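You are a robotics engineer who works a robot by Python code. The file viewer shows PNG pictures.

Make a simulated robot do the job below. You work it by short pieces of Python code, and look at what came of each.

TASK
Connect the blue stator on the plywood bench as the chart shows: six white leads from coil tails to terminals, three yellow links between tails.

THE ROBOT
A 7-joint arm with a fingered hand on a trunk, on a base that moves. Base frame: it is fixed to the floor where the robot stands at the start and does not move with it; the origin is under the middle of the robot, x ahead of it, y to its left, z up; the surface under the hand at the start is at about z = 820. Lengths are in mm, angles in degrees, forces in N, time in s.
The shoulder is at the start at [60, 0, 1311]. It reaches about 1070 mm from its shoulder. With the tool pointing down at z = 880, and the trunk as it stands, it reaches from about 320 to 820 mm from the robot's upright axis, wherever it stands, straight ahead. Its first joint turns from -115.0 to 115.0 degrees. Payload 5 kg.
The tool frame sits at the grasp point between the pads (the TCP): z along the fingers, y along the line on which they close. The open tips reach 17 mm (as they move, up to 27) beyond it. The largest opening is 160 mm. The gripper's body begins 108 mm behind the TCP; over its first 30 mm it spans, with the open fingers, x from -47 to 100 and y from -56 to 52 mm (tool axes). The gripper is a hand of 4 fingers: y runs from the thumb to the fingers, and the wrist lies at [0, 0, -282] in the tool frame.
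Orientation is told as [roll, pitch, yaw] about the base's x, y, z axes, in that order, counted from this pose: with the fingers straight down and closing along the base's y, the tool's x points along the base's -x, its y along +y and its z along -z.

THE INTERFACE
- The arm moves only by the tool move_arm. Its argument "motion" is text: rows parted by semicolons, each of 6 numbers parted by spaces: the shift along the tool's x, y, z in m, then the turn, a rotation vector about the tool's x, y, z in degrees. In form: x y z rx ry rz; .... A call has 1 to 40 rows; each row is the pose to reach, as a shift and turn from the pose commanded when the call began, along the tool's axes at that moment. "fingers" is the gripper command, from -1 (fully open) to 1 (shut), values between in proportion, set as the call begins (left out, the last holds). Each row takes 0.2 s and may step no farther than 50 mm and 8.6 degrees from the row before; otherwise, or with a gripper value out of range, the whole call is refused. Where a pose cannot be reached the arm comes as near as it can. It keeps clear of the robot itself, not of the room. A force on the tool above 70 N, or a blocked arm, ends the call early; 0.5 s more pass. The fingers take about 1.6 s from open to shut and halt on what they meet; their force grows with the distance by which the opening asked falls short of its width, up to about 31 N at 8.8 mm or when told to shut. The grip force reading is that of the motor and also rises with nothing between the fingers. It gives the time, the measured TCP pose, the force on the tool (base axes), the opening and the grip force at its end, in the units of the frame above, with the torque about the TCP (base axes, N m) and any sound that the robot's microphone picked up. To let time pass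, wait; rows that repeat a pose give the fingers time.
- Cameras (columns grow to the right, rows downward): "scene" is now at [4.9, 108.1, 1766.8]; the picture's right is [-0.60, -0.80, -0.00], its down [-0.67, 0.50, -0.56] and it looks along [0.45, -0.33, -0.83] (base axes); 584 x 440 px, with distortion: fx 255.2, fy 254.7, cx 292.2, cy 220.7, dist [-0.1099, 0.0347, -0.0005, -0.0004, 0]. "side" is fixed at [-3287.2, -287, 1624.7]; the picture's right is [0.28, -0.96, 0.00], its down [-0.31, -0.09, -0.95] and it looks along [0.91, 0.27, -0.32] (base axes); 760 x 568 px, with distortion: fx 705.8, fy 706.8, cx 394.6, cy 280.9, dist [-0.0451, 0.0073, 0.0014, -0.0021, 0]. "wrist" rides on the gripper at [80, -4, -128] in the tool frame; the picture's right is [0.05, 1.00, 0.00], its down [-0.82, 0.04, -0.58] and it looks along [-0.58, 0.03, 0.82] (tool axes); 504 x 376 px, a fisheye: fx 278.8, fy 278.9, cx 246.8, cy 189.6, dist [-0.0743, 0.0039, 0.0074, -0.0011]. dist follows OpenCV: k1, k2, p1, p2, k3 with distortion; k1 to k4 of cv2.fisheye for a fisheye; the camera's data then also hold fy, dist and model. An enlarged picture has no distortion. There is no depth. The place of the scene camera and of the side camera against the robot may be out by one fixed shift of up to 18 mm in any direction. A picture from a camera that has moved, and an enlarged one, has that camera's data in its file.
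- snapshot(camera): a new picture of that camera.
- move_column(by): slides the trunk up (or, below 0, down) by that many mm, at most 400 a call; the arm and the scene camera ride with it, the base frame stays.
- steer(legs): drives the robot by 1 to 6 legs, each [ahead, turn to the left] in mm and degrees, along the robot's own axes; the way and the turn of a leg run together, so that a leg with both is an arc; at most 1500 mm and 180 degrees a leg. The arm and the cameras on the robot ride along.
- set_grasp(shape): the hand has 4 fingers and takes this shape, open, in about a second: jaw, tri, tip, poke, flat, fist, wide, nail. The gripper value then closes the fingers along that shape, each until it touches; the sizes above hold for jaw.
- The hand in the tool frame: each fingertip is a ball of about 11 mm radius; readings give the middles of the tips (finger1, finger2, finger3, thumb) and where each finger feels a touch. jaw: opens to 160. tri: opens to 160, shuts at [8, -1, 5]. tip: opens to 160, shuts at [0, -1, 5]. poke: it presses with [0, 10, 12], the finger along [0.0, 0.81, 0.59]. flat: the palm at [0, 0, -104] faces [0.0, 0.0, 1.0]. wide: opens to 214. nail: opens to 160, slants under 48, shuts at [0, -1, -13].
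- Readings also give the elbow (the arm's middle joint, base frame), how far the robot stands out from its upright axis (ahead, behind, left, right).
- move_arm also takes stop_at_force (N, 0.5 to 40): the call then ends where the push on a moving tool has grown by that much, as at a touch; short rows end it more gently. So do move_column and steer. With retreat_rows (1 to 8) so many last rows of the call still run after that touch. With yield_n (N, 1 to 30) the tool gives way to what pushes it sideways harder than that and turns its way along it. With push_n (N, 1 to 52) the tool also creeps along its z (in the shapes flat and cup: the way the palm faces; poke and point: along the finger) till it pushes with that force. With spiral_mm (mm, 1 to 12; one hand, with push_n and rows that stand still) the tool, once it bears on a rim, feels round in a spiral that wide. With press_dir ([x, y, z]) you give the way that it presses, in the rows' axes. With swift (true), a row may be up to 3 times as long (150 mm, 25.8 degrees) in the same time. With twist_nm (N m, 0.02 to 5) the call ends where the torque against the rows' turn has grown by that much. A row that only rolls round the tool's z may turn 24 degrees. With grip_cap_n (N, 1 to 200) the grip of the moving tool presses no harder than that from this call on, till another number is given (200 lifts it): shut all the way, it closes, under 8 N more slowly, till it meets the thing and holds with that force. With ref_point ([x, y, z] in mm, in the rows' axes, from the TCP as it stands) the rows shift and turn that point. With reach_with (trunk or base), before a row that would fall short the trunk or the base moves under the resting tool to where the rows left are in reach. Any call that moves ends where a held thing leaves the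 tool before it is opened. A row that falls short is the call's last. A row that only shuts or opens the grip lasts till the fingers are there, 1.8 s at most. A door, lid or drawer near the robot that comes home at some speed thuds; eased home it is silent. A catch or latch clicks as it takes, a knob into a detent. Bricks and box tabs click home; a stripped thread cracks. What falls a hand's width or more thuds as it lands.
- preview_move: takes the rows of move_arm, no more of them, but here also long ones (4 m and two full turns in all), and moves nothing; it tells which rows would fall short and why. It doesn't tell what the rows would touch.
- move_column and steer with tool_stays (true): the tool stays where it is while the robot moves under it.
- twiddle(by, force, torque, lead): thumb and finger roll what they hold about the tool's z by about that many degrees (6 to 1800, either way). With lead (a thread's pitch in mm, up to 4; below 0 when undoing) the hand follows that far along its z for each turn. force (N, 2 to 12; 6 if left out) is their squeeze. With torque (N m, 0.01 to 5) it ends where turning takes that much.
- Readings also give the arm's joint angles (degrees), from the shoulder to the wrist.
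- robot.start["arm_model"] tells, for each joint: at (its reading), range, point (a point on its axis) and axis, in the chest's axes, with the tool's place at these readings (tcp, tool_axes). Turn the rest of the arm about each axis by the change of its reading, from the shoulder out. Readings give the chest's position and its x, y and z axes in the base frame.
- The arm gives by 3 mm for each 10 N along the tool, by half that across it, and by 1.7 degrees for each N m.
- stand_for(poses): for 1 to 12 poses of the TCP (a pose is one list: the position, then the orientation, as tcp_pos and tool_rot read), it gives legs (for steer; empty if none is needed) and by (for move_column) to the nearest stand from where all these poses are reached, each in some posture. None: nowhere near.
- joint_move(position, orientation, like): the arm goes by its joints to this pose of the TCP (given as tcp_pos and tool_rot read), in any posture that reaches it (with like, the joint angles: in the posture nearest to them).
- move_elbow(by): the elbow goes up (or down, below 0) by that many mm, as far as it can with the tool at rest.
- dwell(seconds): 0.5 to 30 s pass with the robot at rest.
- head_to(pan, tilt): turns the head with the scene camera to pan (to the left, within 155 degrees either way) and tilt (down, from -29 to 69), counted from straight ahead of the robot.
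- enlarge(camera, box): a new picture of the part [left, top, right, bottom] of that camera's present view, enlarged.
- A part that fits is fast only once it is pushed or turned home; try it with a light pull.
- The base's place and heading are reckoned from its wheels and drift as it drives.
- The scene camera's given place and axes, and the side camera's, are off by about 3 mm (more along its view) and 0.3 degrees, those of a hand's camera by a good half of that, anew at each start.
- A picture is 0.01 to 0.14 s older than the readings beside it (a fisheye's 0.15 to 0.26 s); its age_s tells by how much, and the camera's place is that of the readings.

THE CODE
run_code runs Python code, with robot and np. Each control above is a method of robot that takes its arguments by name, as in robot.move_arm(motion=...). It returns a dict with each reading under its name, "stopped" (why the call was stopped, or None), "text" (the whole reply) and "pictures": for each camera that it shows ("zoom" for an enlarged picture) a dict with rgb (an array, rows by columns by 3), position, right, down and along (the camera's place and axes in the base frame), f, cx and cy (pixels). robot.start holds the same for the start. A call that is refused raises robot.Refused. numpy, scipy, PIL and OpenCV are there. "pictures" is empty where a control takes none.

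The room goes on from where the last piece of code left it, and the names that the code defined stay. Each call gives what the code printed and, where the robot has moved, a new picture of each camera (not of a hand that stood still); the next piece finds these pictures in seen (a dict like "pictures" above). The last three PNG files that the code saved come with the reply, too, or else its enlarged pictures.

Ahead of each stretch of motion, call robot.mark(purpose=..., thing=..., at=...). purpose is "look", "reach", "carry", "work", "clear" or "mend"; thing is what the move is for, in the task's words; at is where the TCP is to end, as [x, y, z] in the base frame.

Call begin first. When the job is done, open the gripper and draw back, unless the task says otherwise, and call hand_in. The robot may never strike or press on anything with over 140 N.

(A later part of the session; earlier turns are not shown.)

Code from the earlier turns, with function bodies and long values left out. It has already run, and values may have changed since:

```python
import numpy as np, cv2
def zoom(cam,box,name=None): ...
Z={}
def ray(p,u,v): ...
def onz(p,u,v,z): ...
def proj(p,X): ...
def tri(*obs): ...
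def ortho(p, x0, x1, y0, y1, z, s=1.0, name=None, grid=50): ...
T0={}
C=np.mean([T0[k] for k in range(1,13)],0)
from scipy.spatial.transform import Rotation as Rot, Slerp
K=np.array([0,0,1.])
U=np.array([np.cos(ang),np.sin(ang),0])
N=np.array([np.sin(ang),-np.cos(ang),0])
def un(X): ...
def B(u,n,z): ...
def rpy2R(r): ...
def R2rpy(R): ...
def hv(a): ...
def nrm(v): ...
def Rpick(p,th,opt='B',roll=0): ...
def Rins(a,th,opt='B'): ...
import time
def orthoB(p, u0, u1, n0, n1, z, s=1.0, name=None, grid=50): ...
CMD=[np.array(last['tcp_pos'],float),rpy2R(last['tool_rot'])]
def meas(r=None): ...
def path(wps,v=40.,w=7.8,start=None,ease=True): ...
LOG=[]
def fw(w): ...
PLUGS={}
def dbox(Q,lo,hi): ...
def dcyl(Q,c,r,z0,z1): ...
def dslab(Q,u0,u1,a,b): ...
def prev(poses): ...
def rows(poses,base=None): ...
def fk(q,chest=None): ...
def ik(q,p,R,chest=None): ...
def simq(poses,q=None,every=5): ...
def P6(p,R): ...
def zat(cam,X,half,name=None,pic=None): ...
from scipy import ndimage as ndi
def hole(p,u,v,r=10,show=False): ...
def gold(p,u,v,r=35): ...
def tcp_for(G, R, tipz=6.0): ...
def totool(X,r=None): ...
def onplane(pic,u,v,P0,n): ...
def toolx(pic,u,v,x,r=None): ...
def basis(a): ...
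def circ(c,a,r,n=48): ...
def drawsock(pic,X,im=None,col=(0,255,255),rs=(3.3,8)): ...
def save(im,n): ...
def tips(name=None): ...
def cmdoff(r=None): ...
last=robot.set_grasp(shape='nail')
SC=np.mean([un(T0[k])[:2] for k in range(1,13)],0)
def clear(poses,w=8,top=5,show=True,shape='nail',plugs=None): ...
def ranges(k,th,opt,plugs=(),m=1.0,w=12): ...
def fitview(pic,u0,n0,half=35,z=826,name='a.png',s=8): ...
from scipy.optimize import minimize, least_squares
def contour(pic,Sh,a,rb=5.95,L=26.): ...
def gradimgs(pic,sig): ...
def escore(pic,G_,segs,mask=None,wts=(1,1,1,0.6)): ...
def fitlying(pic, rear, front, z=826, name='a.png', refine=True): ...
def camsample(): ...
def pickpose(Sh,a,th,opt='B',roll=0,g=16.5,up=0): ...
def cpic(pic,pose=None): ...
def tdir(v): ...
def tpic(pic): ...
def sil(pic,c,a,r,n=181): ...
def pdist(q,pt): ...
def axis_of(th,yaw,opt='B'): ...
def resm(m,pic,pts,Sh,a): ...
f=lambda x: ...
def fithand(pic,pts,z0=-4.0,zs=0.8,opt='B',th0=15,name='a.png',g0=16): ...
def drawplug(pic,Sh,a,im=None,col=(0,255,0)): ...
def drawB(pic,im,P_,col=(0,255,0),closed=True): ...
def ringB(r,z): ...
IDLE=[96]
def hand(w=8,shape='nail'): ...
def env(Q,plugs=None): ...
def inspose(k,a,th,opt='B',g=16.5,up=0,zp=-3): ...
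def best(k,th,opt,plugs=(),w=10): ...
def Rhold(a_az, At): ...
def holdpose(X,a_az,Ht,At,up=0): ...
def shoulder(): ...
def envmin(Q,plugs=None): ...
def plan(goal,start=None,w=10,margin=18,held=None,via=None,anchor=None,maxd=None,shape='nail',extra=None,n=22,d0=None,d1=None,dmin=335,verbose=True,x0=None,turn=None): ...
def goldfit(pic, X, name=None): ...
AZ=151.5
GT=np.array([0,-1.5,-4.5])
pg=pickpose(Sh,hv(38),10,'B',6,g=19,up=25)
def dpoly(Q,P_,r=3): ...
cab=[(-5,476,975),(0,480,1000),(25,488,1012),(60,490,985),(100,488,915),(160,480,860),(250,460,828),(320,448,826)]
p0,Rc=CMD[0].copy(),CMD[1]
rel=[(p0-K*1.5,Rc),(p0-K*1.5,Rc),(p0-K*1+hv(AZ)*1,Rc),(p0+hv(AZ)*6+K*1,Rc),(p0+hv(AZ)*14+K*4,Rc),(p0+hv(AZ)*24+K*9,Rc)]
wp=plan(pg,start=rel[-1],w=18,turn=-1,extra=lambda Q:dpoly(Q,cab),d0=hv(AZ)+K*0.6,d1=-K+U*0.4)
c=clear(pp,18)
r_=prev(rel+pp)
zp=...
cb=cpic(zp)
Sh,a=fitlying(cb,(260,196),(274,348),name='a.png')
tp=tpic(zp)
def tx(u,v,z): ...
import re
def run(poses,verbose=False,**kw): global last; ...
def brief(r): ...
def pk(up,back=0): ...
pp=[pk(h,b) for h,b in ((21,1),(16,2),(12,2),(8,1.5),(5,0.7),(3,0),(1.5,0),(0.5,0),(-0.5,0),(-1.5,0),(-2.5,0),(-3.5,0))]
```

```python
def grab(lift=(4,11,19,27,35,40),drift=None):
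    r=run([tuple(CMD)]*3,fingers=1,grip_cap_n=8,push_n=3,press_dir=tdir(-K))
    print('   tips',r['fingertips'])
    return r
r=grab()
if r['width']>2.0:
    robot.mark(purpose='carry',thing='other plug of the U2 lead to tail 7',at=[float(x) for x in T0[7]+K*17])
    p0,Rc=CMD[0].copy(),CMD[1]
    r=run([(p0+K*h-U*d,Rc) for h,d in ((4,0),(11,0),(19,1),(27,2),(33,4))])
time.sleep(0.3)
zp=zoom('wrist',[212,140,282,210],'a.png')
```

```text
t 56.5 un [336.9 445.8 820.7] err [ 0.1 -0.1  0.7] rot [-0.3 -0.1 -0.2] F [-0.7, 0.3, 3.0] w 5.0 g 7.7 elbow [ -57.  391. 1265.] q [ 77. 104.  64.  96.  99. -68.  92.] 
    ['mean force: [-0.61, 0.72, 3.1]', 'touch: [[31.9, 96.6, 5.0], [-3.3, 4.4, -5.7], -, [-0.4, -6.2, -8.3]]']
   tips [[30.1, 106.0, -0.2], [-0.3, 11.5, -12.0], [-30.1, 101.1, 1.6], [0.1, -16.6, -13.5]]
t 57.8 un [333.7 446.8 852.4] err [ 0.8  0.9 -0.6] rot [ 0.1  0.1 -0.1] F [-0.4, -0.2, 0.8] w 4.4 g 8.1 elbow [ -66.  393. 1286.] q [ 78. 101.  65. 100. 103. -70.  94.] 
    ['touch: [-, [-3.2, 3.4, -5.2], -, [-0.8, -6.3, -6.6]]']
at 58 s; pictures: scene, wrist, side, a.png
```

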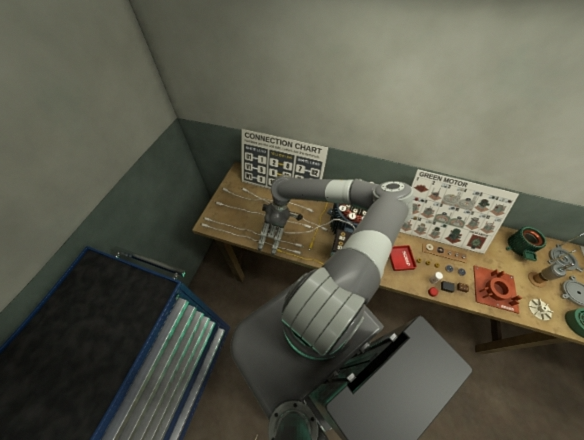

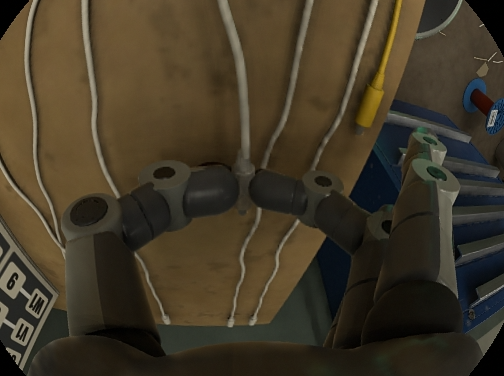

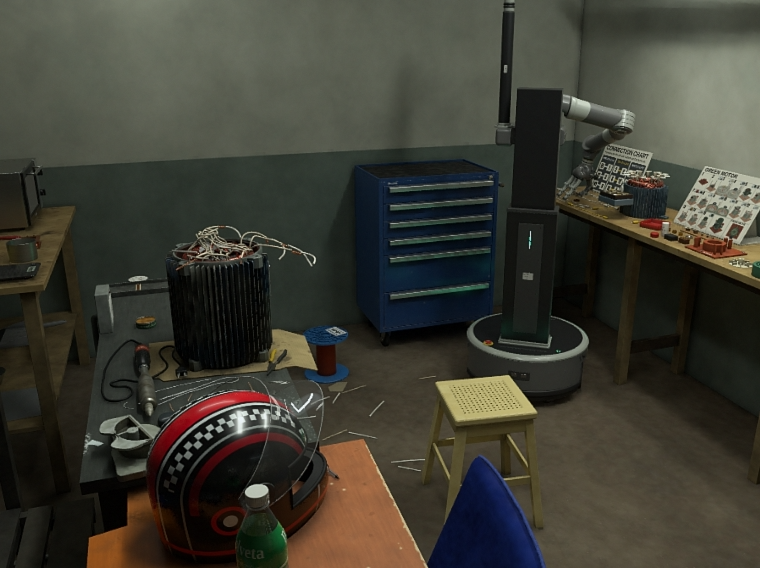

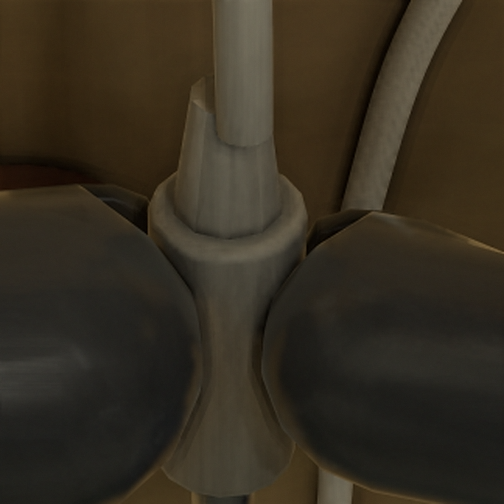

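```python
zp=zoom('wrist',[210,146,284,220],'a.png')
```

```text
at 58 s; pictures: a.png
```

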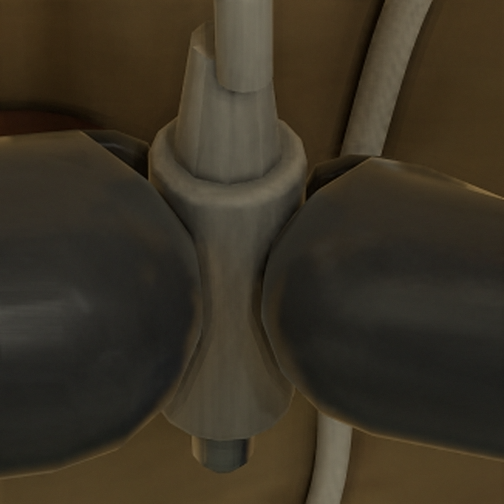

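```python
pts=dict(front=[(162,412),(172,427),(200,438),(230,440),(262,433),(285,416),(294,395)],rear=[(149,160),(307,164),(160,132),(293,131),(228,207)],tip=[(222,473),(200,463),(243,464),(191,445),(253,445)])
Ht,At=fithand(zp,pts,zs=3,name='a.png',th0=10,g0=19)
IDLE[0]=96
for az in (185,190,195,200,205): print(az,end=' '); clear([holdpose(T0[7],az,Ht,At)],6,top=3)
AZ=197
pe=holdpose(T0[7]+hv(AZ)*8,AZ,Ht,At,up=26)
wp=plan(pe,w=8,turn=1,held=(Ht,At),anchor=T0['U2']+K*40,maxd=330,margin=25,d0=K-U*0.6,d1=-K*0.6-hv(AZ)*0.3+N*0.5)
pp=path(wp,v=30,w=7); print(len(pp)); clear(pp); r_=prev(pp+[holdpose(T0[7],AZ,Ht,At,up=-5)])
for i in range(0,len(pp),3): print(i,un(pp[i][0]).round(),'wrist',un(pp[i][0]-282*pp[i][1][:,2]).round(),'pin dir',un(pp[i][1]@At).round(1))
```

```text
g 18.3 y -2.3 z -4.7 tilt 9.0 yaw 1.5 rms 0.6 pin [-25.   -1.6  -0.8]
185 clear: labels-palm 5@0, tails-th 10@0, coil-box 34@0
190 clear: labels-palm 9@0, tails-th 10@0, coil-box 39@0
195 clear: tails-th 10@0, labels-palm 10@0, coil-f2 40@0
200 clear: tails-th 10@0, labels-f2 10@0, coil-f2 40@0
205 clear: tails-th 10@0, labels-f2 10@0, coil-f2 40@0
cost 201.4 mid [[221.0, 473.0, 1009.0], [116.0, 524.0, 1112.0], [14.0, 600.0, 1128.0]]
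27
clear: labels-idle 25@22, tails-idle 29@20, table-idle 32@0, wall-idle 50@26, coil-idle 58@21
every row is in reach
fingertips at the last pose, as now bent (base frame): [[414.0, -672.0, 1063.0], [371.0, -587.0, 1038.0], [406.0, -669.0, 1003.0], [362.0, -560.0, 1039.0]]
0 [325. 447. 864.] wrist [ 282.  475. 1141.] pin dir [ 1.  -0.1  0. ]
3 [275. 456. 935.] wrist [ 246.  445. 1215.] pin dir [ 0.9 -0.4 -0.1]
6 [ 224.  472. 1005.] wrist [ 196.  410. 1279.] pin dir [ 0.8 -0.5 -0.2]
9 [ 172.  493. 1066.] wrist [ 128.  379. 1320.] pin dir [ 0.6 -0.7 -0.4]
12 [ 121.  521. 1108.] wrist [  46.  366. 1332.] pin dir [ 0.4 -0.7 -0.5]
15 [  71.  553. 1130.] wrist [ -47.  377. 1316.] pin dir [ 0.2 -0.7 -0.7]
18 [  25.  590. 1131.] wrist [-142.  413. 1275.] pin dir [ 0.1 -0.5 -0.8]
21 [ -11.  629. 1114.] wrist [-225.  476. 1215.] pin dir [-0.  -0.3 -0.9]
24 [ -28.  668. 1082.] wrist [-281.  560. 1142.] pin dir [-0.  -0.1 -1. ]
at 58 s; pictures: scene, wrist, side, a.png
```

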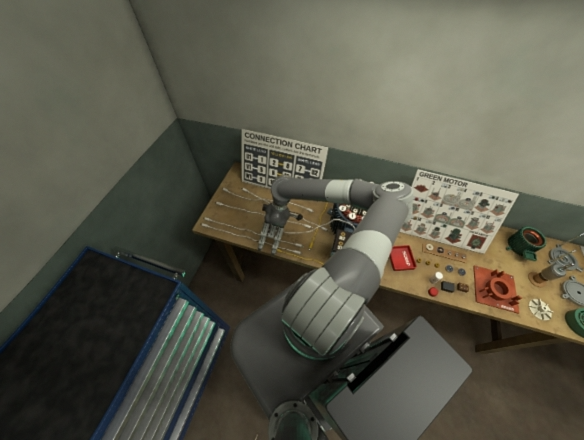

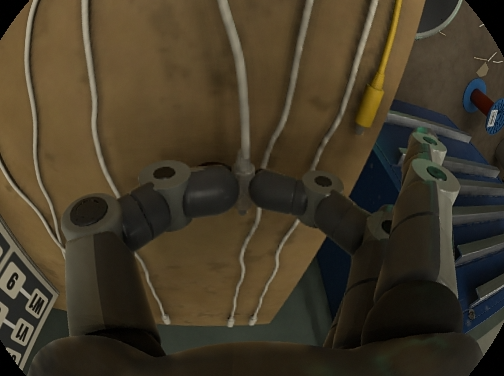

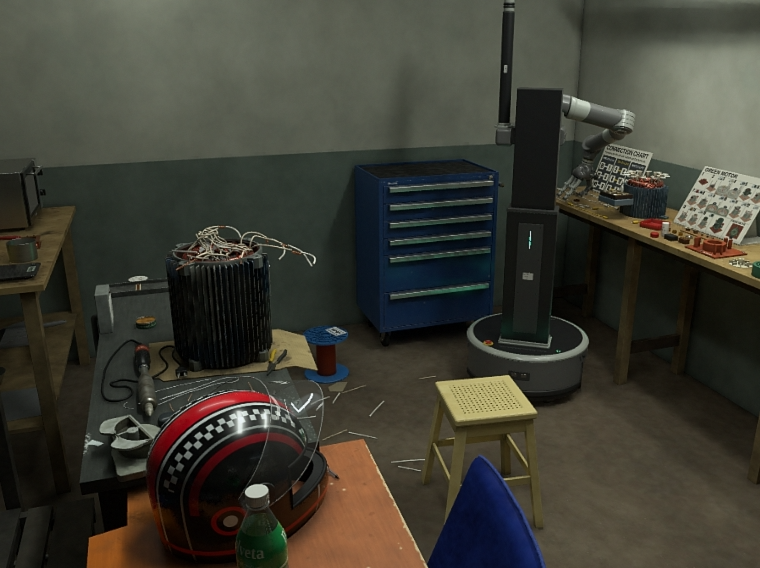

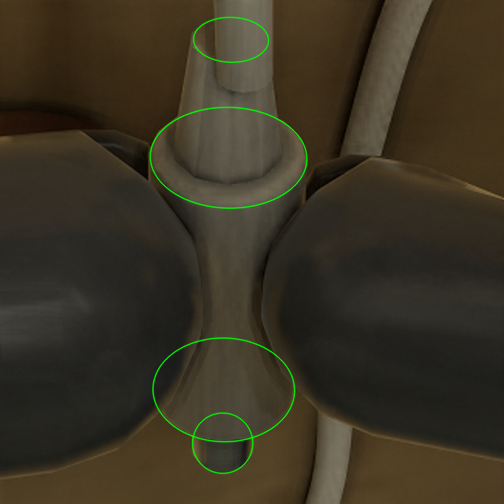

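```python
wp=plan(pe,w=8,turn=1,held=(Ht,At),anchor=T0['U2']+K*40,maxd=330,margin=25,d0=K-U*0.6,d1=-K,via=[(0.5,B(95,520,1165),0.2),(0.75,B(-5,620,1175),0.2)])
pp=path(wp,v=32,w=7); print(len(pp)); c=clear(pp); r_=prev(pp+[holdpose(T0[7],AZ,Ht,At,up=-5)])
if c>10 and 'every row' in r_['text']:
    h=len(pp)*3//5
    r=run(pp[:h],fingers=1,grip_cap_n=20)
    if r['elbow'][2]>1230 and not r['stopped'] and r['width']>1:
        r=run(pp[h:])
    time.sleep(0.6)
    zp=zoom('wrist',[210,146,284,220],'a.png'); zs=zat('wrist',T0[7],45,'b.png'); Z['hs']=zat('side',C,40,'c.png')
```

```text
cost 211.5 mid [[216.0, 464.0, 1038.0], [90.0, 526.0, 1165.0], [-4.0, 623.0, 1170.0]]
27
clear: labels-box 31@26, table-idle 33@0, tails-th 36@26, wall-idle 50@26, coil-f2 66@26
every row is in reach
fingertips at the last pose, as now bent (base frame): [[414.0, -672.0, 1063.0], [371.0, -587.0, 1038.0], [406.0, -669.0, 1003.0], [362.0, -560.0, 1039.0]]
t 63.9 un [  51.2  558.8 1178.9] err [-0.3  1.9 -3. ] rot [-0.3 -0.  -0.3] F [-0.4, 0.0, -0.5] w 2.7 g 19.5 elbow [-137.  185. 1684.] q [112.  33.  39. 132. -82. -32. 172.] 
    ['touch: [-, [-4.2, 4.4, -3.6], -, [-2.9, -6.9, -4.6]]']
t 67.3 un [ -26.2  683.3 1066.1] err [ 0.3  0.8 -2.1] rot [-0.1  0.1 -0.4] F [-0.6, 0.5, -0.1] w 2.4 g 20.7 elbow [-202.  332. 1390.] q [ 97.  82.  19.  62. -94. -97. 161.] 
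    ['touch: [-, [-3.4, 3.5, -3.8], -, [-2.4, -7.1, -5.2]]']
at 67 s; pictures: scene, wrist, side, a.png, b.png, c.png
```

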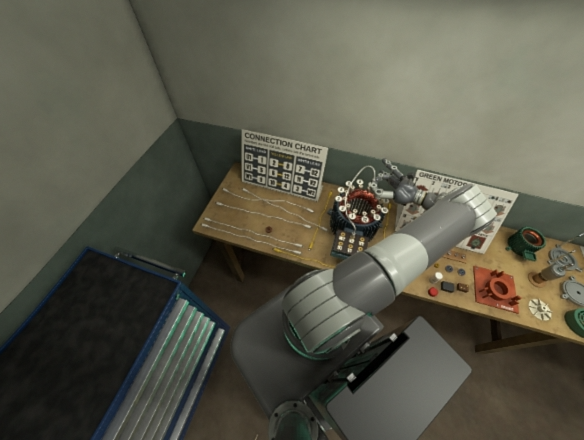

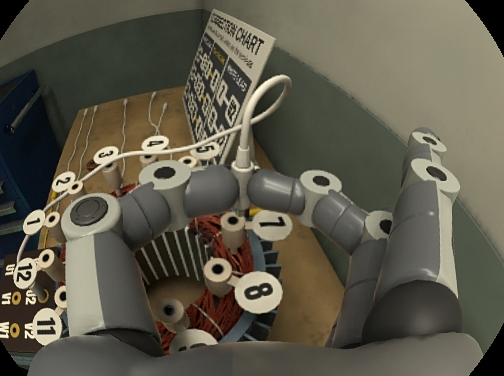

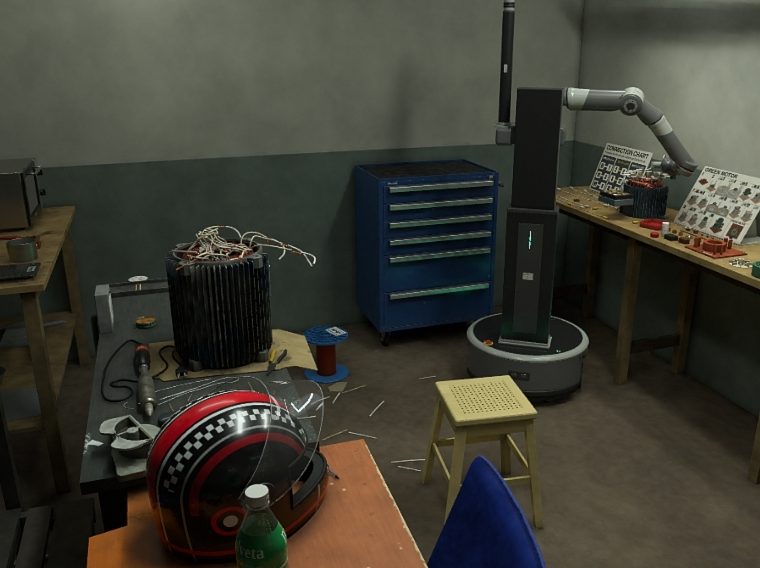

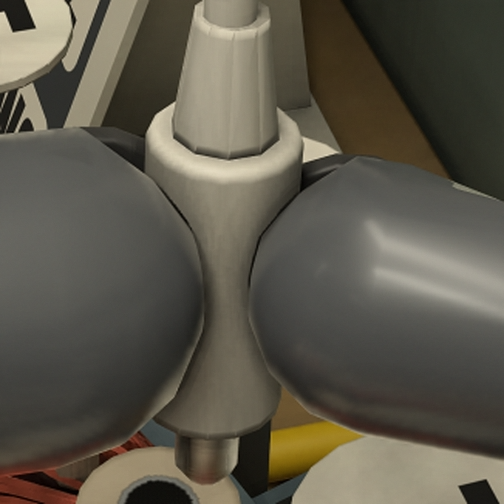

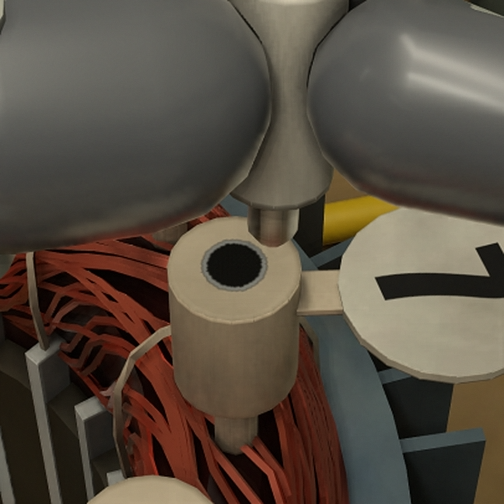

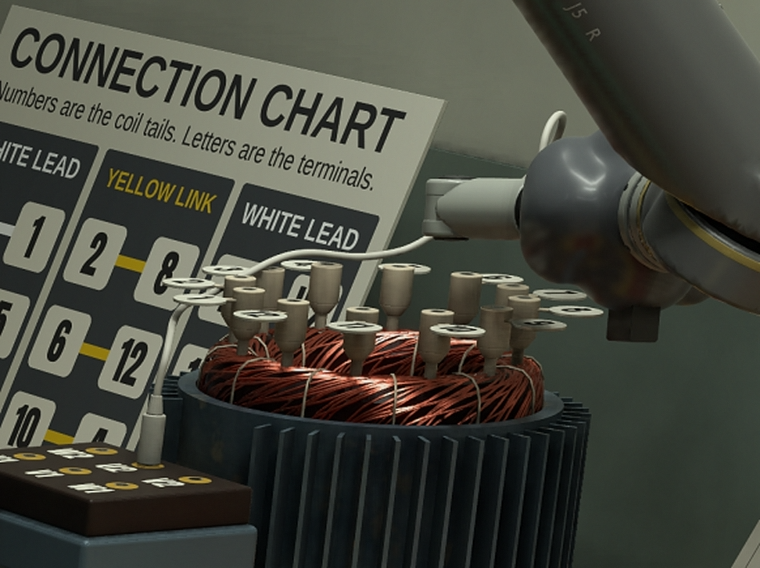

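```python
pts=dict(front=[(156,420),(175,433),(210,439),(245,434),(268,424),(280,402)],rear=[(145,138),(302,146),(157,111),(288,116),(224,183)],cone=[(194,15),(270,17)],tip=[(205,484),(182,473),(228,475),(175,452),(238,453)])
Ht,At=fithand(zp,pts,zs=3,name='a.png',th0=6,g0=18)
def holefit(pic,X,search=6,show=None):
    # middle of the black hole, in the level plane through X
    s=12; h=search+5; c=un(X); im=orthoB(pic,c[0]-h,c[0]+h,c[1]-h,c[1]+h,X[2],s,None,0)
    g=ndi.gaussian_filter(im.astype(float).mean(2),1.2); gy,gx=np.gradient(np.log(g+8))
    t=np.linspace(0,2*np.pi,60,endpoint=False); cs,sn=np.cos(t),np.sin(t)
    def sc(x):
        px=x[0]+x[2]*cs; py=x[1]+x[2]*sn
        v=ndi.map_coordinates(gx,[py,px],order=1)*cs+ndi.map_coordinates(gy,[py,px],order=1)*sn
        return -np.sum(np.sign(v)*np.sqrt(np.abs(v)))
    lg=ndi.gaussian_filter(np.log(g+8),s*1.5)-ndi.gaussian_filter(np.log(g+8),s*3.5); m=5*s; sub=lg[m:-m,m:-m]; y0,x0=np.unravel_index(np.argmin(sub),sub.shape)
    b=min((minimize(sc,[x0+m+dx,y0+m+dy,3.3*s],method='Nelder-Mead',options=dict(initial_simplex=np.array([x0+m+dx,y0+m+dy,3.3*s])+np.vstack([np.zeros(3),np.eye(3)*3]))) for dx,dy in((0,0),(6,0),(-6,0),(0,6),(0,-6),(0,12),(0,-12),(12,0),(-12,0))),key=lambda r:r.fun); x=b.x
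    if show:
        cv2.circle(im,(int(x[0]*16),int(x[1]*16)),int(x[2]*16),(0,255,0),1,cv2.LINE_AA,4); save(im,show)
    return B(c[0]+h-x[0]/s,c[1]+h-x[1]/s,X[2]),x[2]/s,-b.fun
def seeholes(ks,show=None):
    out={}; pic=robot.snapshot(camera='wrist')['pictures']['wrist']
    for k in ks:
        z_=cpic(zat('wrist',T0[k],36,None,pic)); X,rad,sc_=holefit(z_,T0[k],show=show if k==ks[0] else None); out[k]=X
        print(k,un(X),'shift',un(X-T0[k]),'r %.2f score %.1f'%(rad,sc_))
    cam=cpic(pic)['position']
    if len(ks)>1:
        A_=np.array([out[k] for k in ks]);B_=np.array([T0[k] for k in ks]); A0=A_-A_.mean(0);B0=B_-B_.mean(0)
        sc_=np.linalg.norm(A0[:,:2])/np.linalg.norm(B0[:,:2]); print('scale %.4f'%sc_,'-> dz %.1f'%((cam[2]-A_[0,2])*(1-1/sc_)))
        return out[ks[0]],cam+(out[ks[0]]-cam)/sc_
    return out[ks[0]],out[ks[0]]
X0,X1=seeholes([7,8,9,12],'b.png'); print(un(X0),un(X1))
```

```text
g 17.2 y -2.9 z -4.7 tilt 3.6 yaw -0.3 rms 0.8 pin [-24.1  -3.   -3.2]
7 [ -20.6  675.6 1024.7] shift [ 2.  -5.8  0. ] r 3.26 score 35.5
8 [ -53.8  656.7 1024.8] shift [ 1.1 -6.3  0. ] r 3.23 score 40.8
9 [ -73.2  623.8 1024.8] shift [ 0.6 -6.9  0. ] r 3.27 score 34.8
12 [ -20.   544.5 1025. ] shift [3.6 2.5 0. ] r 3.09 score 11.5
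scale 0.9519 -> dz -7.2
[ -20.6  675.6 1024.7] [ -14.9  677.1 1017.4]
at 67 s; pictures: a.png, b.png
```

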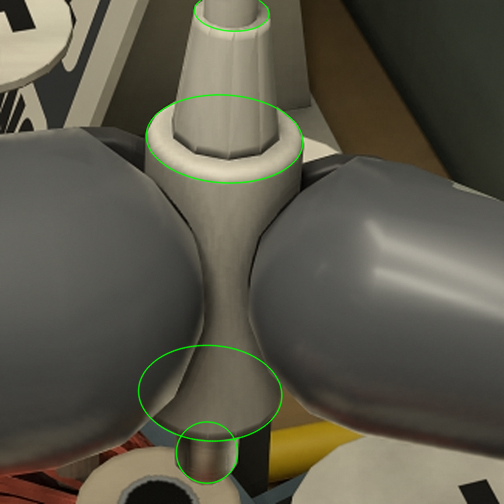

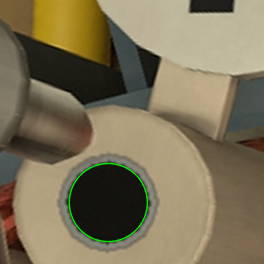

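```python
def seeholes(ks,show=None,guess=np.zeros(3)):
    out={}; pic=robot.snapshot(camera='wrist')['pictures']['wrist']
    for k in ks:
        z_=cpic(zat('wrist',T0[k],36,None,pic)); X,rad,sc_=holefit(z_,T0[k]+guess,show=show if k==ks[0] else None)
        ok=sc_>24 and 2.9<rad<3.6
        if ok: out[k]=X
        print(k,un(X),'shift',un(X-T0[k]),'r %.2f score %.1f'%(rad,sc_),'' if ok else 'BAD')
    cam=cpic(pic)['position']; g=list(out); sc_=1
    if len(g)>1:
        A_=np.array([out[k] for k in g]);B_=np.array([T0[k] for k in g]); A0=A_-A_.mean(0);B0=B_-B_.mean(0)
        sc_=np.linalg.norm(A0[:,:2])/np.linalg.norm(B0[:,:2]); print('scale %.4f'%sc_,'-> dz %.1f'%((cam[2]-A_[0,2])*(1-1/sc_)))
    print('pic minus CMD',un(pic['position']-cam))
    if ks[0] in out: return cam+(out[ks[0]]-cam)/sc_
    return T0[ks[0]]+np.mean([cam+(out[k]-cam)/sc_-T0[k] for k in g],0)
# regular ring
A_=np.array([un(T0[k])[:2] for k in range(1,13)]); th_=np.radians(30*np.arange(12))
s=least_squares(lambda x:(x[:2]+x[2]*np.stack([np.cos(th_+x[3]),np.sin(th_+x[3])],1)-A_).ravel(),[SC[0],SC[1],72,-1.3]); print(s.x.round(2).tolist(),np.abs(s.fun).max())
for i in range(12): T0[i+1]=B(*(s.x[:2]+s.x[2]*np.array([np.cos(th_[i]+s.x[3]),np.sin(th_[i]+s.x[3])])),1024.8)
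XS=seeholes([7,8,9]); print(un(XS))
for az in (190,195,200,205,210): print(az,end=' '); clear([holdpose(T0[7],az,Ht,At)],6,top=3)
```

```text
[-4.58, 611.45, 71.94, -1.32] 0.30047738868222496
7 [ -20.8  675.5 1024.8] shift [ 1.9 -5.6  0. ] r 3.26 score 35.8 
8 [ -53.9  656.8 1024.8] shift [ 1.1 -6.   0. ] r 3.24 score 40.8 
9 [ -73.2  623.8 1024.8] shift [ 0.7 -6.8  0. ] r 3.27 score 34.7 
scale 1.0236 -> dz 3.3
pic minus CMD [-1.1  2.3 -2.3]
[ -23.4  674.8 1028.1]
190 clear: labels-palm 1@0, tails-th 6@0, coil-box 31@0
195 clear: labels-palm 2@0, tails-th 7@0, coil-th 36@0
200 clear: labels-palm 5@0, tails-th 7@0, coil-th 36@0
205 clear: tails-th 6@0, labels-th 9@0, coil-th 36@0
210 clear: tails-th 5@0, labels-th 8@0, poster-palm 32@0
at 67 s; pictures: 214_zoom.png, 215_zoom.png, 216_zoom.png
```

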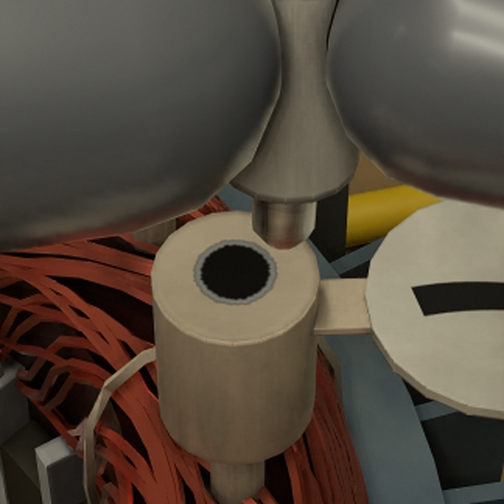

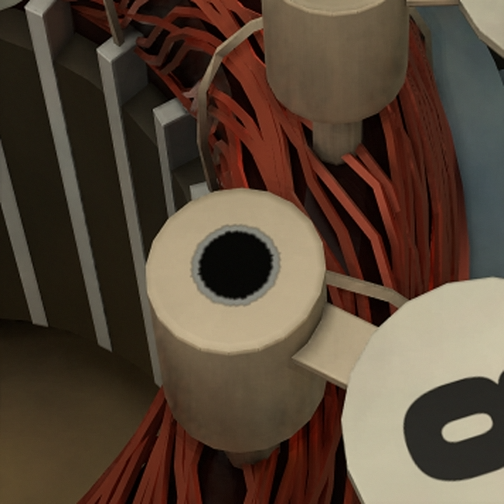

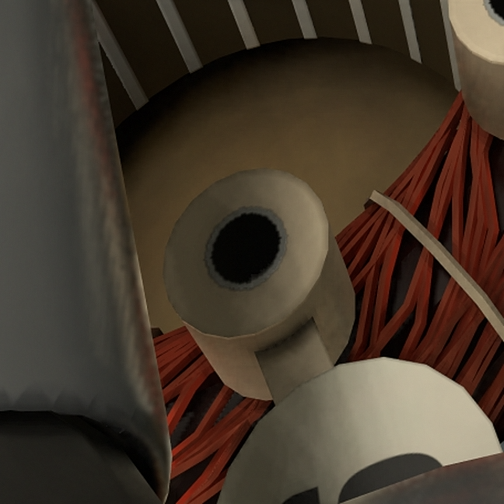

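```python
AZ=202
pe=holdpose(XS,AZ,Ht,At,up=12.7)
pp=path([(pe[0]+K*5,pe[1]),pe],v=6,w=2)
r=run(pp); time.sleep(0.6)
XS2=seeholes([7,8,9],guess=XS-T0[7]); print(un(XS2))
zp=zoom('wrist',[210,152,284,226],'a.png')
```

```text
t 69.1 un [ -19.3  679.5 1056.4] err [ 0.2  0.8 -1.3] rot [ 0.2  0.3 -0.4] F [-0.2, -0.2, -0.5] w 2.6 g 19.1 elbow [-194.  333. 1332.] q [  96.   91.   23.   51.  -94. -108.  168.] 
    ['touch: [-, [-2.9, 4.5, -4.3], -, [-2.3, -7.3, -4.7]]']
7 [ -25.9  675.3 1028.1] shift [-3.3 -5.8  3.3] r 3.10 score 36.3 
8 [ -57.6  657.4 1028.1] shift [-2.5 -5.3  3.3] r 3.08 score 39.3 
9 [ -76.1  626.2 1028.1] shift [-2.2 -4.5  3.3] r 3.13 score 31.1 
scale 0.9765 -> dz -2.8
pic minus CMD [-1.   0.2 -2.5]
[ -23.2  676.  1025.3]
at 69 s; pictures: scene, wrist, side, a.png
```

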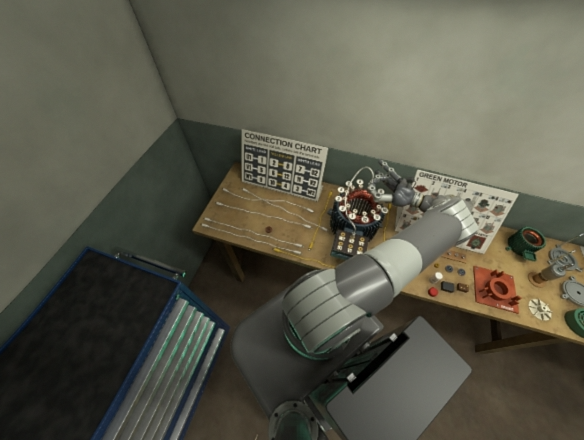

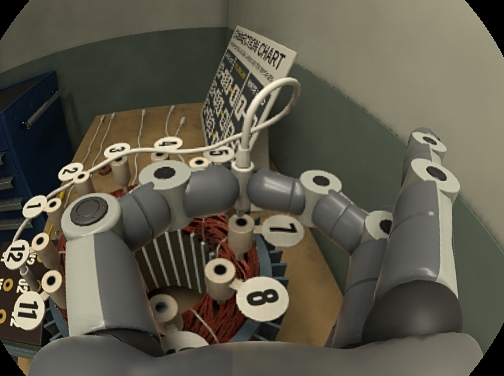

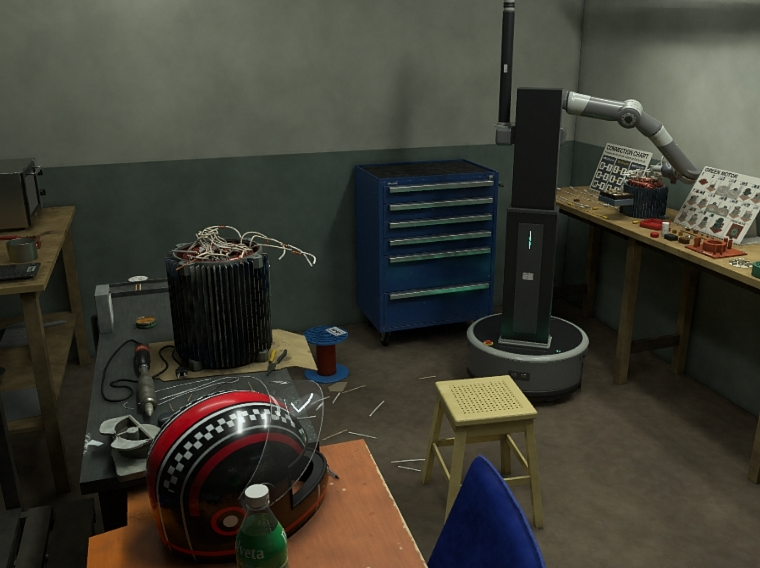

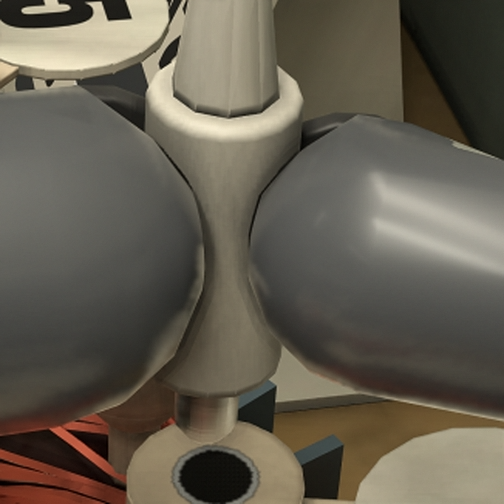

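```python
robot.mark(purpose='work',thing='white lead into tail 7',at=[float(x) for x in CMD[0]-K*15])
def enter(d,depth,f=5):
    p0,Rc=CMD[0].copy(),CMD[1]
    hs=[0.3,1.0]+list(np.arange(2.3,depth+1.2,1.3))
    r=run([(p0+d*min(1,(i+1)/2)-K*h,Rc) for i,h in enumerate(hs)],stop_at_force=f); time.sleep(0.3)
    print('went',un(CMD[0]-p0)); return r
pin=CMD[0]+CMD[1]@(Ht+7*At); d=XS2-pin; print(un(d)); d[2]=0
r=enter(d,12)
zp=zoom('wrist',[210,152,284,226],'a.png')
```

```text
[ 0.1  1.2 -8.5]
t 71.6 un [ -17.7  680.3 1047.7] err [ 1.6  0.5 -0. ] rot [ 0.3  0.2 -0.2] F [0.4, 0.1, 0.3] w 2.0 g 20.0 elbow [-190.  338. 1328.] q [  96.   92.   23.   49.  -94. -108.  168.] STOP stopped in row 10: the force on the tool changed by as much as was ask
    ['touch: [-, [-2.0, 2.0, -3.9], -, [-4.4, -7.3, -5.5]]']
went [  0.1   1.2 -10. ]
at 72 s; pictures: scene, wrist, side, a.png
```

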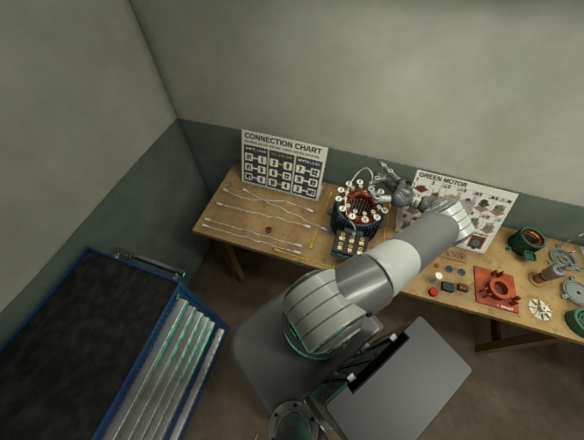

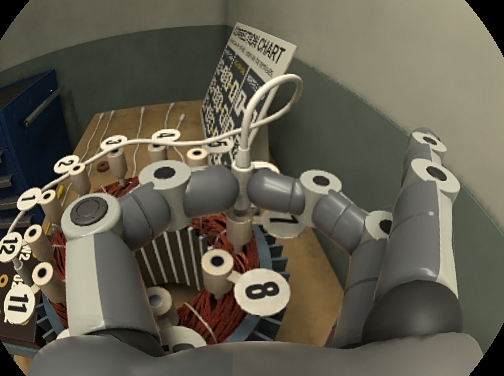

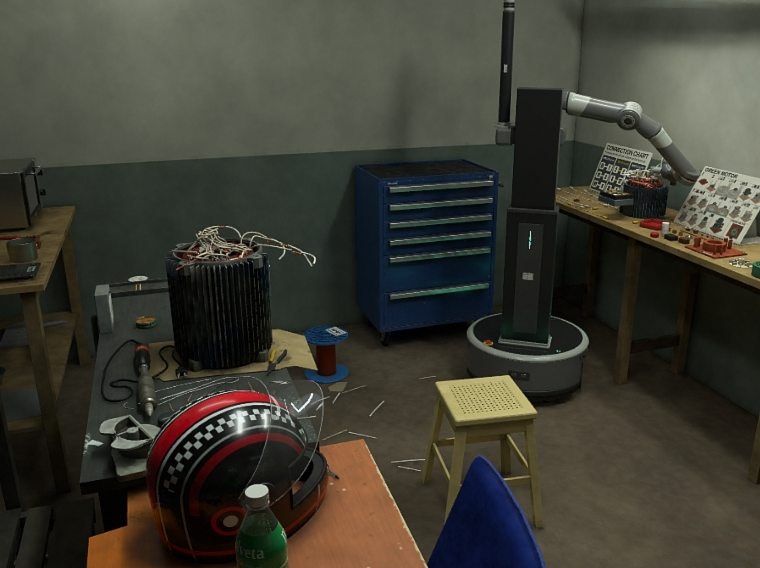

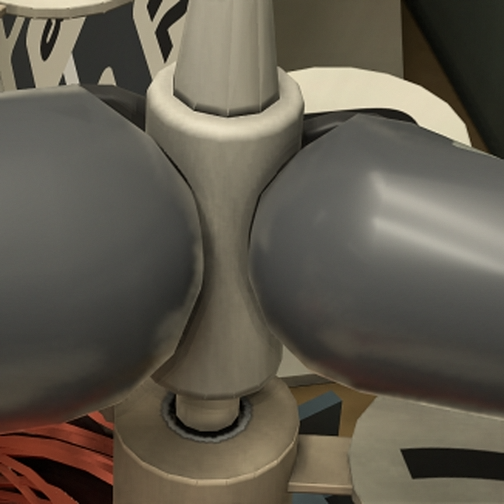

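```python
def home(depth=10,f=14):
    p0,Rc=CMD[0].copy(),CMD[1]
    r=run([(p0-K*h,Rc) for h in list(np.arange(1.25,depth,1.25))+[depth,depth]],stop_at_force=f)
    print('went',un(CMD[0]-p0)); return r
def tug(r,extra=1.5):
    p0,Rc=CMD[0].copy(),CMD[1]; h=max(0,r['contact_force'][2])/2.8+extra
    return run([(p0+K*x,Rc) for x in (h*0.6,h,h,h)])
r=home(10)
if 'snap' in r['text']: r=tug(r)
time.sleep(0.3)
zp=zoom('wrist',[210,152,284,226],'a.png'); Z['hs']=zat('side',C,40,'c.png'); zh=zat('scene',C,42,'b.png')
```

```text
t 73.6 un [ -18.8  681.5 1041.5] err [0.5 1.7 3.8] rot [ 0.1 -0.3 -0.1] F [-0.2, 1.9, 10.4] w 2.0 g 20.1 elbow [-188.  335. 1314.] q [  95.   94.   23.   47.  -94. -109.  169.] 
    ['touch: [-, [-1.4, 2.7, -4.6], -, [-3.5, -7.0, -4.6]]', 'heard: snap']
went [  0.   0. -10.]
t 74.5 un [ -18.7  681.4 1041.7] err [ 0.6  1.6 -1.2] rot [ 0.2 -0.  -0.1] F [-1.0, -0.1, -2.6] w 2.0 g 19.5 elbow [-189.  335. 1318.] q [  95.   93.   23.   48.  -94. -109.  169.] 
    ['mean force: [-0.29, 0.9, -1.85]', 'touch: [-, [-1.9, 2.7, -5.0], -, [-3.4, -7.2, -4.1]]']
at 75 s; pictures: scene, wrist, side, a.png, c.png, b.png
```

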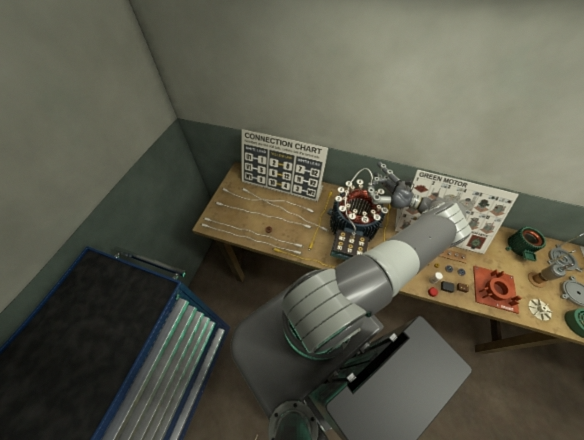

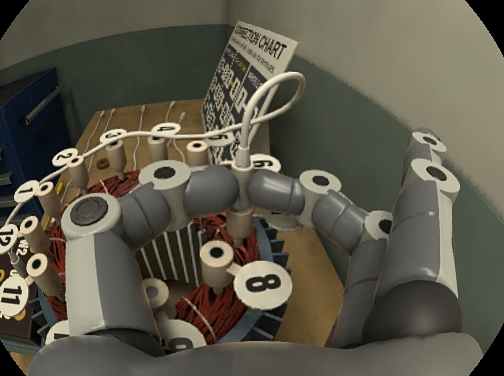

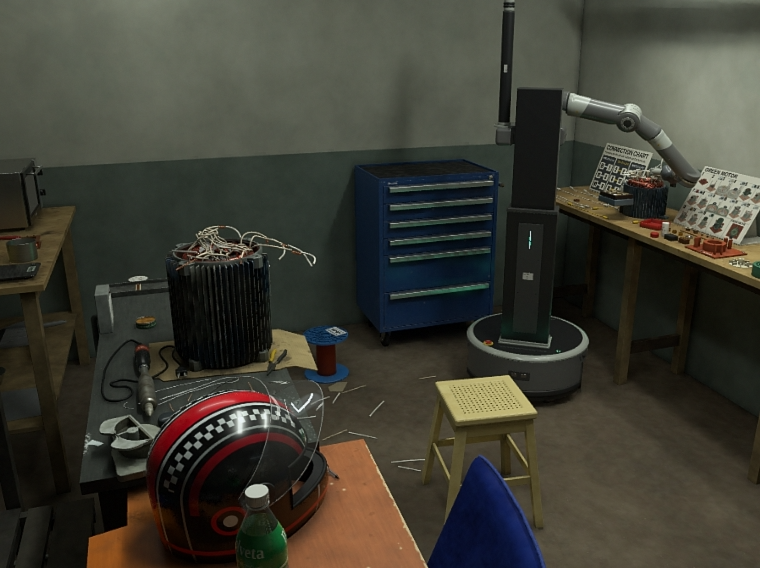

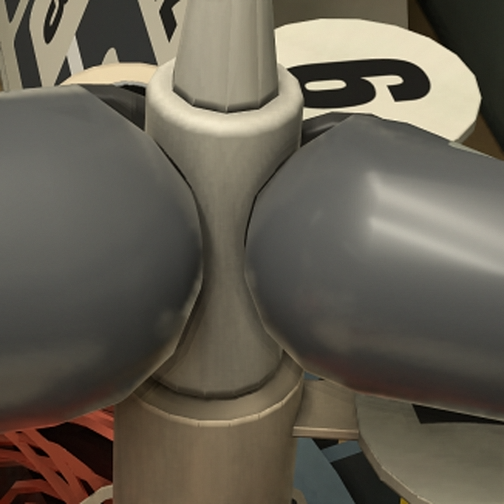

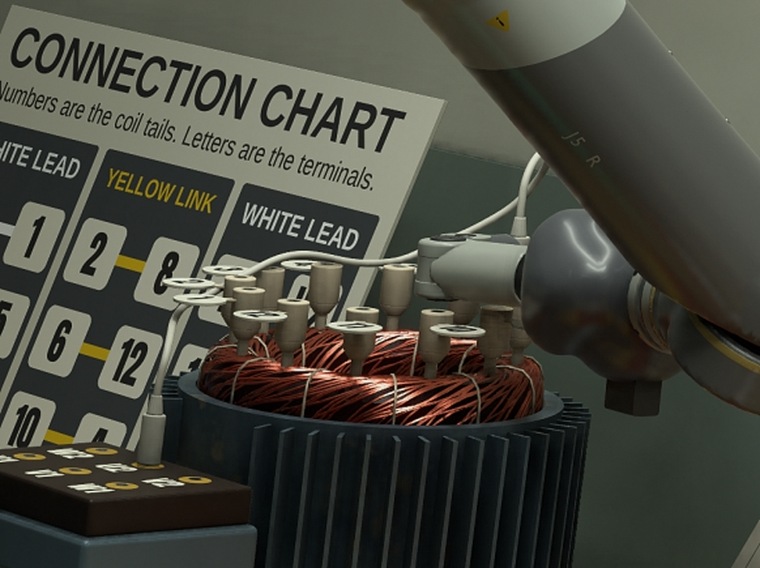

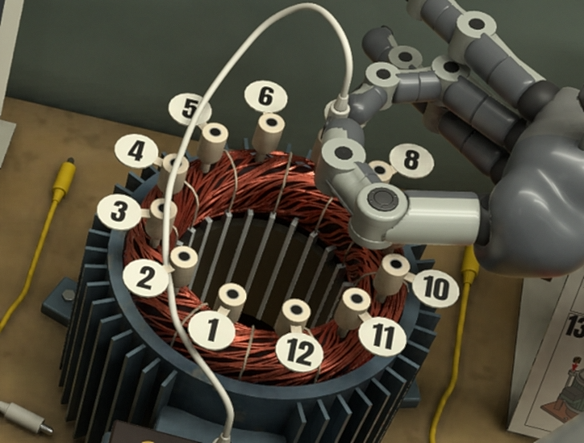

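```python
PLUGS[7]=1
IDLE[0]=96
def inspose(k,a,th,opt='B',g=17,up=0,zp=-4):
    R=Rins(a,th,opt); return T0[k]+K*(g+up)-R@np.array([0,-2,zp]),R
def best(k,th,opt,plugs=(),w=9,lo=-10,hi=260):
    c=[(clear([inspose(k,a,th,opt)],w,show=False,plugs=plugs),a) for a in range(lo,hi,5)]
    m=max(c); ok=[a for v,a in c if v>0.5]; out=[]
    for a in ok:
        if out and a==out[-1][1]+5: out[-1][1]=a
        else: out.append([a,a])
    return '%s (%.0f@%d)'%(out,*m)
def rep(k,pl,th=4): print(k,pl,' | '.join('%s %s'%(o,best(k,th,o,pl)) for o in 'BA'))
rep('V2',['U2']); rep('W2',['U2','V2']); rep('V1',['U2','V2','W2']); rep('W1',['U2','V2','W2','V1']); rep('U1',['U2','V2','W2','V1','W1'])
rep('V1',['U2','V2','W2','W1']);rep('V1',['U2','V2','W2','U1']);rep('V1',['U2','V2','W2','U1','W1']); rep('V2',['U2','V1']); rep('W2',['U2','V1'])
odd=[1,3,5,7,9,11]
rep(5,[7,11]); rep(5,[7,11,3]); rep(5,[7,6,11,3]); rep(5,[7,6,4,11,3])
for k in (3,9,11,1): rep(k,[j for j in odd if j!=k]); rep(k,[j for j in range(1,13) if j!=k])
for k in (2,10,12,4,8,6): rep(k,odd)
rep(6,[7]); rep(4,[5,7]); rep(8,[7]); rep(8,[7,11])
```

```text
V2 ['U2'] B [[135, 170]] (4@165) | A [] (-4@195)
W2 ['U2', 'V2'] B [] (-3@55) | A [[85, 115]] (4@110)
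V1 ['U2', 'V2', 'W2'] B [[75, 160]] (4@155) | A [[95, 180]] (4@175)
W1 ['U2', 'V2', 'W2', 'V1'] B [[135, 185]] (5@180) | A [[160, 210]] (5@165)
U1 ['U2', 'V2', 'W2', 'V1', 'W1'] B [[45, 90]] (5@85) | A [[65, 115]] (5@70)
V1 ['U2', 'V2', 'W2', 'W1'] B [[75, 115]] (4@100) | A [[95, 115], [180, 180]] (4@110)
V1 ['U2', 'V2', 'W2', 'U1'] B [[135, 160]] (4@155) | A [[135, 180]] (4@175)
V1 ['U2', 'V2', 'W2', 'U1', 'W1'] B [] (0@70) | A [[180, 180]] (2@180)
V2 ['U2', 'V1'] B [[170, 170]] (1@170) | A [] (-4@195)
W2 ['U2', 'V1'] B [] (-3@55) | A [] (0@85)
5 [7, 11] B [] (-8@25) | A [[25, 90]] (7@75)
5 [7, 11, 3] B [] (-8@25) | A [[25, 35], [90, 90]] (4@30)
5 [7, 6, 11, 3] B [] (-8@25) | A [[25, 35], [90, 90]] (4@30)
5 [7, 6, 4, 11, 3] B [] (-10@45) | A [[90, 90]] (2@90)
3 [1, 5, 7, 9, 11] B [[10, 45]] (7@40) | A [[55, 95]] (7@60)
3 [1, 2, 4, 5, 6, 7, 8, 9, 10, 11, 12] B [[45, 45]] (1@45) | A [[55, 55]] (2@55)
9 [1, 3, 5, 7, 11] B [[130, 130], [185, 225]] (7@220) | A [] (-1@230)
9 [1, 2, 3, 4, 5, 6, 7, 8, 10, 11, 12] B [[225, 225]] (1@225) | A [] (-1@230)
11 [1, 3, 5, 7, 9] B [[70, 70], [125, 165]] (7@160) | A [[175, 215]] (7@180)
11 [1, 2, 3, 4, 5, 6, 7, 8, 9, 10, 12] B [[165, 165]] (1@165) | A [[175, 175]] (2@175)
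1 [3, 5, 7, 9, 11] B [[10, 10], [65, 105]] (7@100) | A [[210, 210]] (2@210)
1 [2, 3, 4, 5, 6, 7, 8, 9, 10, 11, 12] B [[105, 105]] (1@105) | A [] (-1@115)
2 [1, 3, 5, 7, 9, 11] B [[5, 10], [75, 75]] (1@75) | A [[85, 85]] (2@85)
10 [1, 3, 5, 7, 9, 11] B [[125, 130], [195, 195]] (1@195) | A [[205, 205]] (2@205)
12 [1, 3, 5, 7, 9, 11] B [[65, 70], [135, 135]] (1@135) | A [[215, 215]] (2@215)
4 [1, 3, 5, 7, 9, 11] B [] (-0@20) | A [[25, 25], [95, 95]] (2@95)
8 [1, 3, 5, 7, 9, 11] B [[185, 190]] (1@185) | A [] (-10@205)
6 [1, 3, 5, 7, 9, 11] B [] (-10@220) | A [[35, 35]] (2@35)
6 [7] B [[220, 220]] (2@220) | A [[30, 60]] (7@45)
4 [5, 7] B [] (-0@20) | A [[25, 120]] (7@30)
8 [7] B [[160, 220]] (7@175) | A [] (-8@225)
8 [7, 11] B [[185, 220]] (5@190) | A [] (-8@225)
at 75 s; pictures: none, as the robot has not moved
```

```python
print(un(tri((zh,305,5),(zoom('wrist',[230,50,330,150]),285,110))[0]))
CAB={'7':[(-5,476,975),(5,495,1005),(35,535,1020),(58,570,1030),(60,625,1035),(45,680,1060),(15,715,1100),(-10,705,1118),(-23,685,1095),(-23,681,1060)]}
def cables(Q): return np.min([dpoly(Q,c,6) for c in CAB.values()],0)
def release(az,up=9,back=24,w=18):
    p0,Rc=CMD[0].copy(),CMD[1]; n_=-K*min(1.5,max(0,-last['contact_force'][2]/3.5))
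    return [(p0+n_,Rc),(p0+n_,Rc),(p0+n_+hv(az)*1,Rc),(p0+hv(az)*back*.25+K*up*.12,Rc),(p0+hv(az)*back*.6+K*up*.45,Rc),(p0+hv(az)*back+K*up,Rc)]
IDLE[0]=125
rel=release(AZ,up=18); clear(rel,16)
Sh=B(183,536,826); a=hv(211)
pg=pickpose(Sh,a,10,'B',6,g=17.5,up=22)
wp=plan(pg,start=rel[-1],w=18,extra=cables,d0=hv(AZ)*0.5+K,d1=-K-U*0.1,margin=22)
pp=path(wp,start=rel[-1],v=38,w=7.5); print(len(pp)); c=clear(pp,18); r_=prev(rel+pp)
if c>8 and 'every row' in r_['text']:
    robot.mark(purpose='clear',thing='white lead at tail 7',at=[float(x) for x in rel[-1][0]])
    r=run(rel,fingers=fw(18))
    robot.mark(purpose='reach',thing='second white lead',at=[float(x) for x in pg[0]])
    r=run(pp); time.sleep(0.3)
    zp=zat('wrist',Sh-13*a,50,'a.png')
```

```text
[  16.7  716.3 1094.6]
clear: plug7-f2 1@0, tails-th 6@2, labels-palm 7@0, coil-th 37@0, stator-box 43@0
cost 40.8 mid [[-24.0, 657.0, 1125.0], [70.0, 624.0, 1107.0], [162.0, 575.0, 994.0]]
18
clear: table-th 23@17, labels-idle 23@12, plug7-f2 26@0, tails-th 32@0, chart-idle 39@17
every row is in reach
fingertips at the last pose, as now bent (base frame): [[553.0, -401.0, 850.0], [481.0, -334.0, 857.0], [501.0, -429.0, 858.0], [467.0, -310.0, 856.0]]
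t 77.0 un [ -42.6  675.8 1058.3] err [ 0.1  1.4 -2.6] rot [ 0.1  0.1 -0.2] F [0.1, 0.0, -0.2] w 17.6 g 0.1 elbow [-200.  329. 1330.] q [  97.   92.   23.   48.  -94. -111.  171.] 
t 81.1 un [202.2 539.8 845.6] err [2.6 0.7 1.9] rot [ 0.1 -0.2 -0.1] F [0.2, 0.6, 0.9] w 17.6 g 0.0 elbow [ 354.  276. 1420.] q [  -0.   79.  -40.   96. -103.  -35.  173.]
at 81 s; pictures: scene, wrist, side, a.png
```

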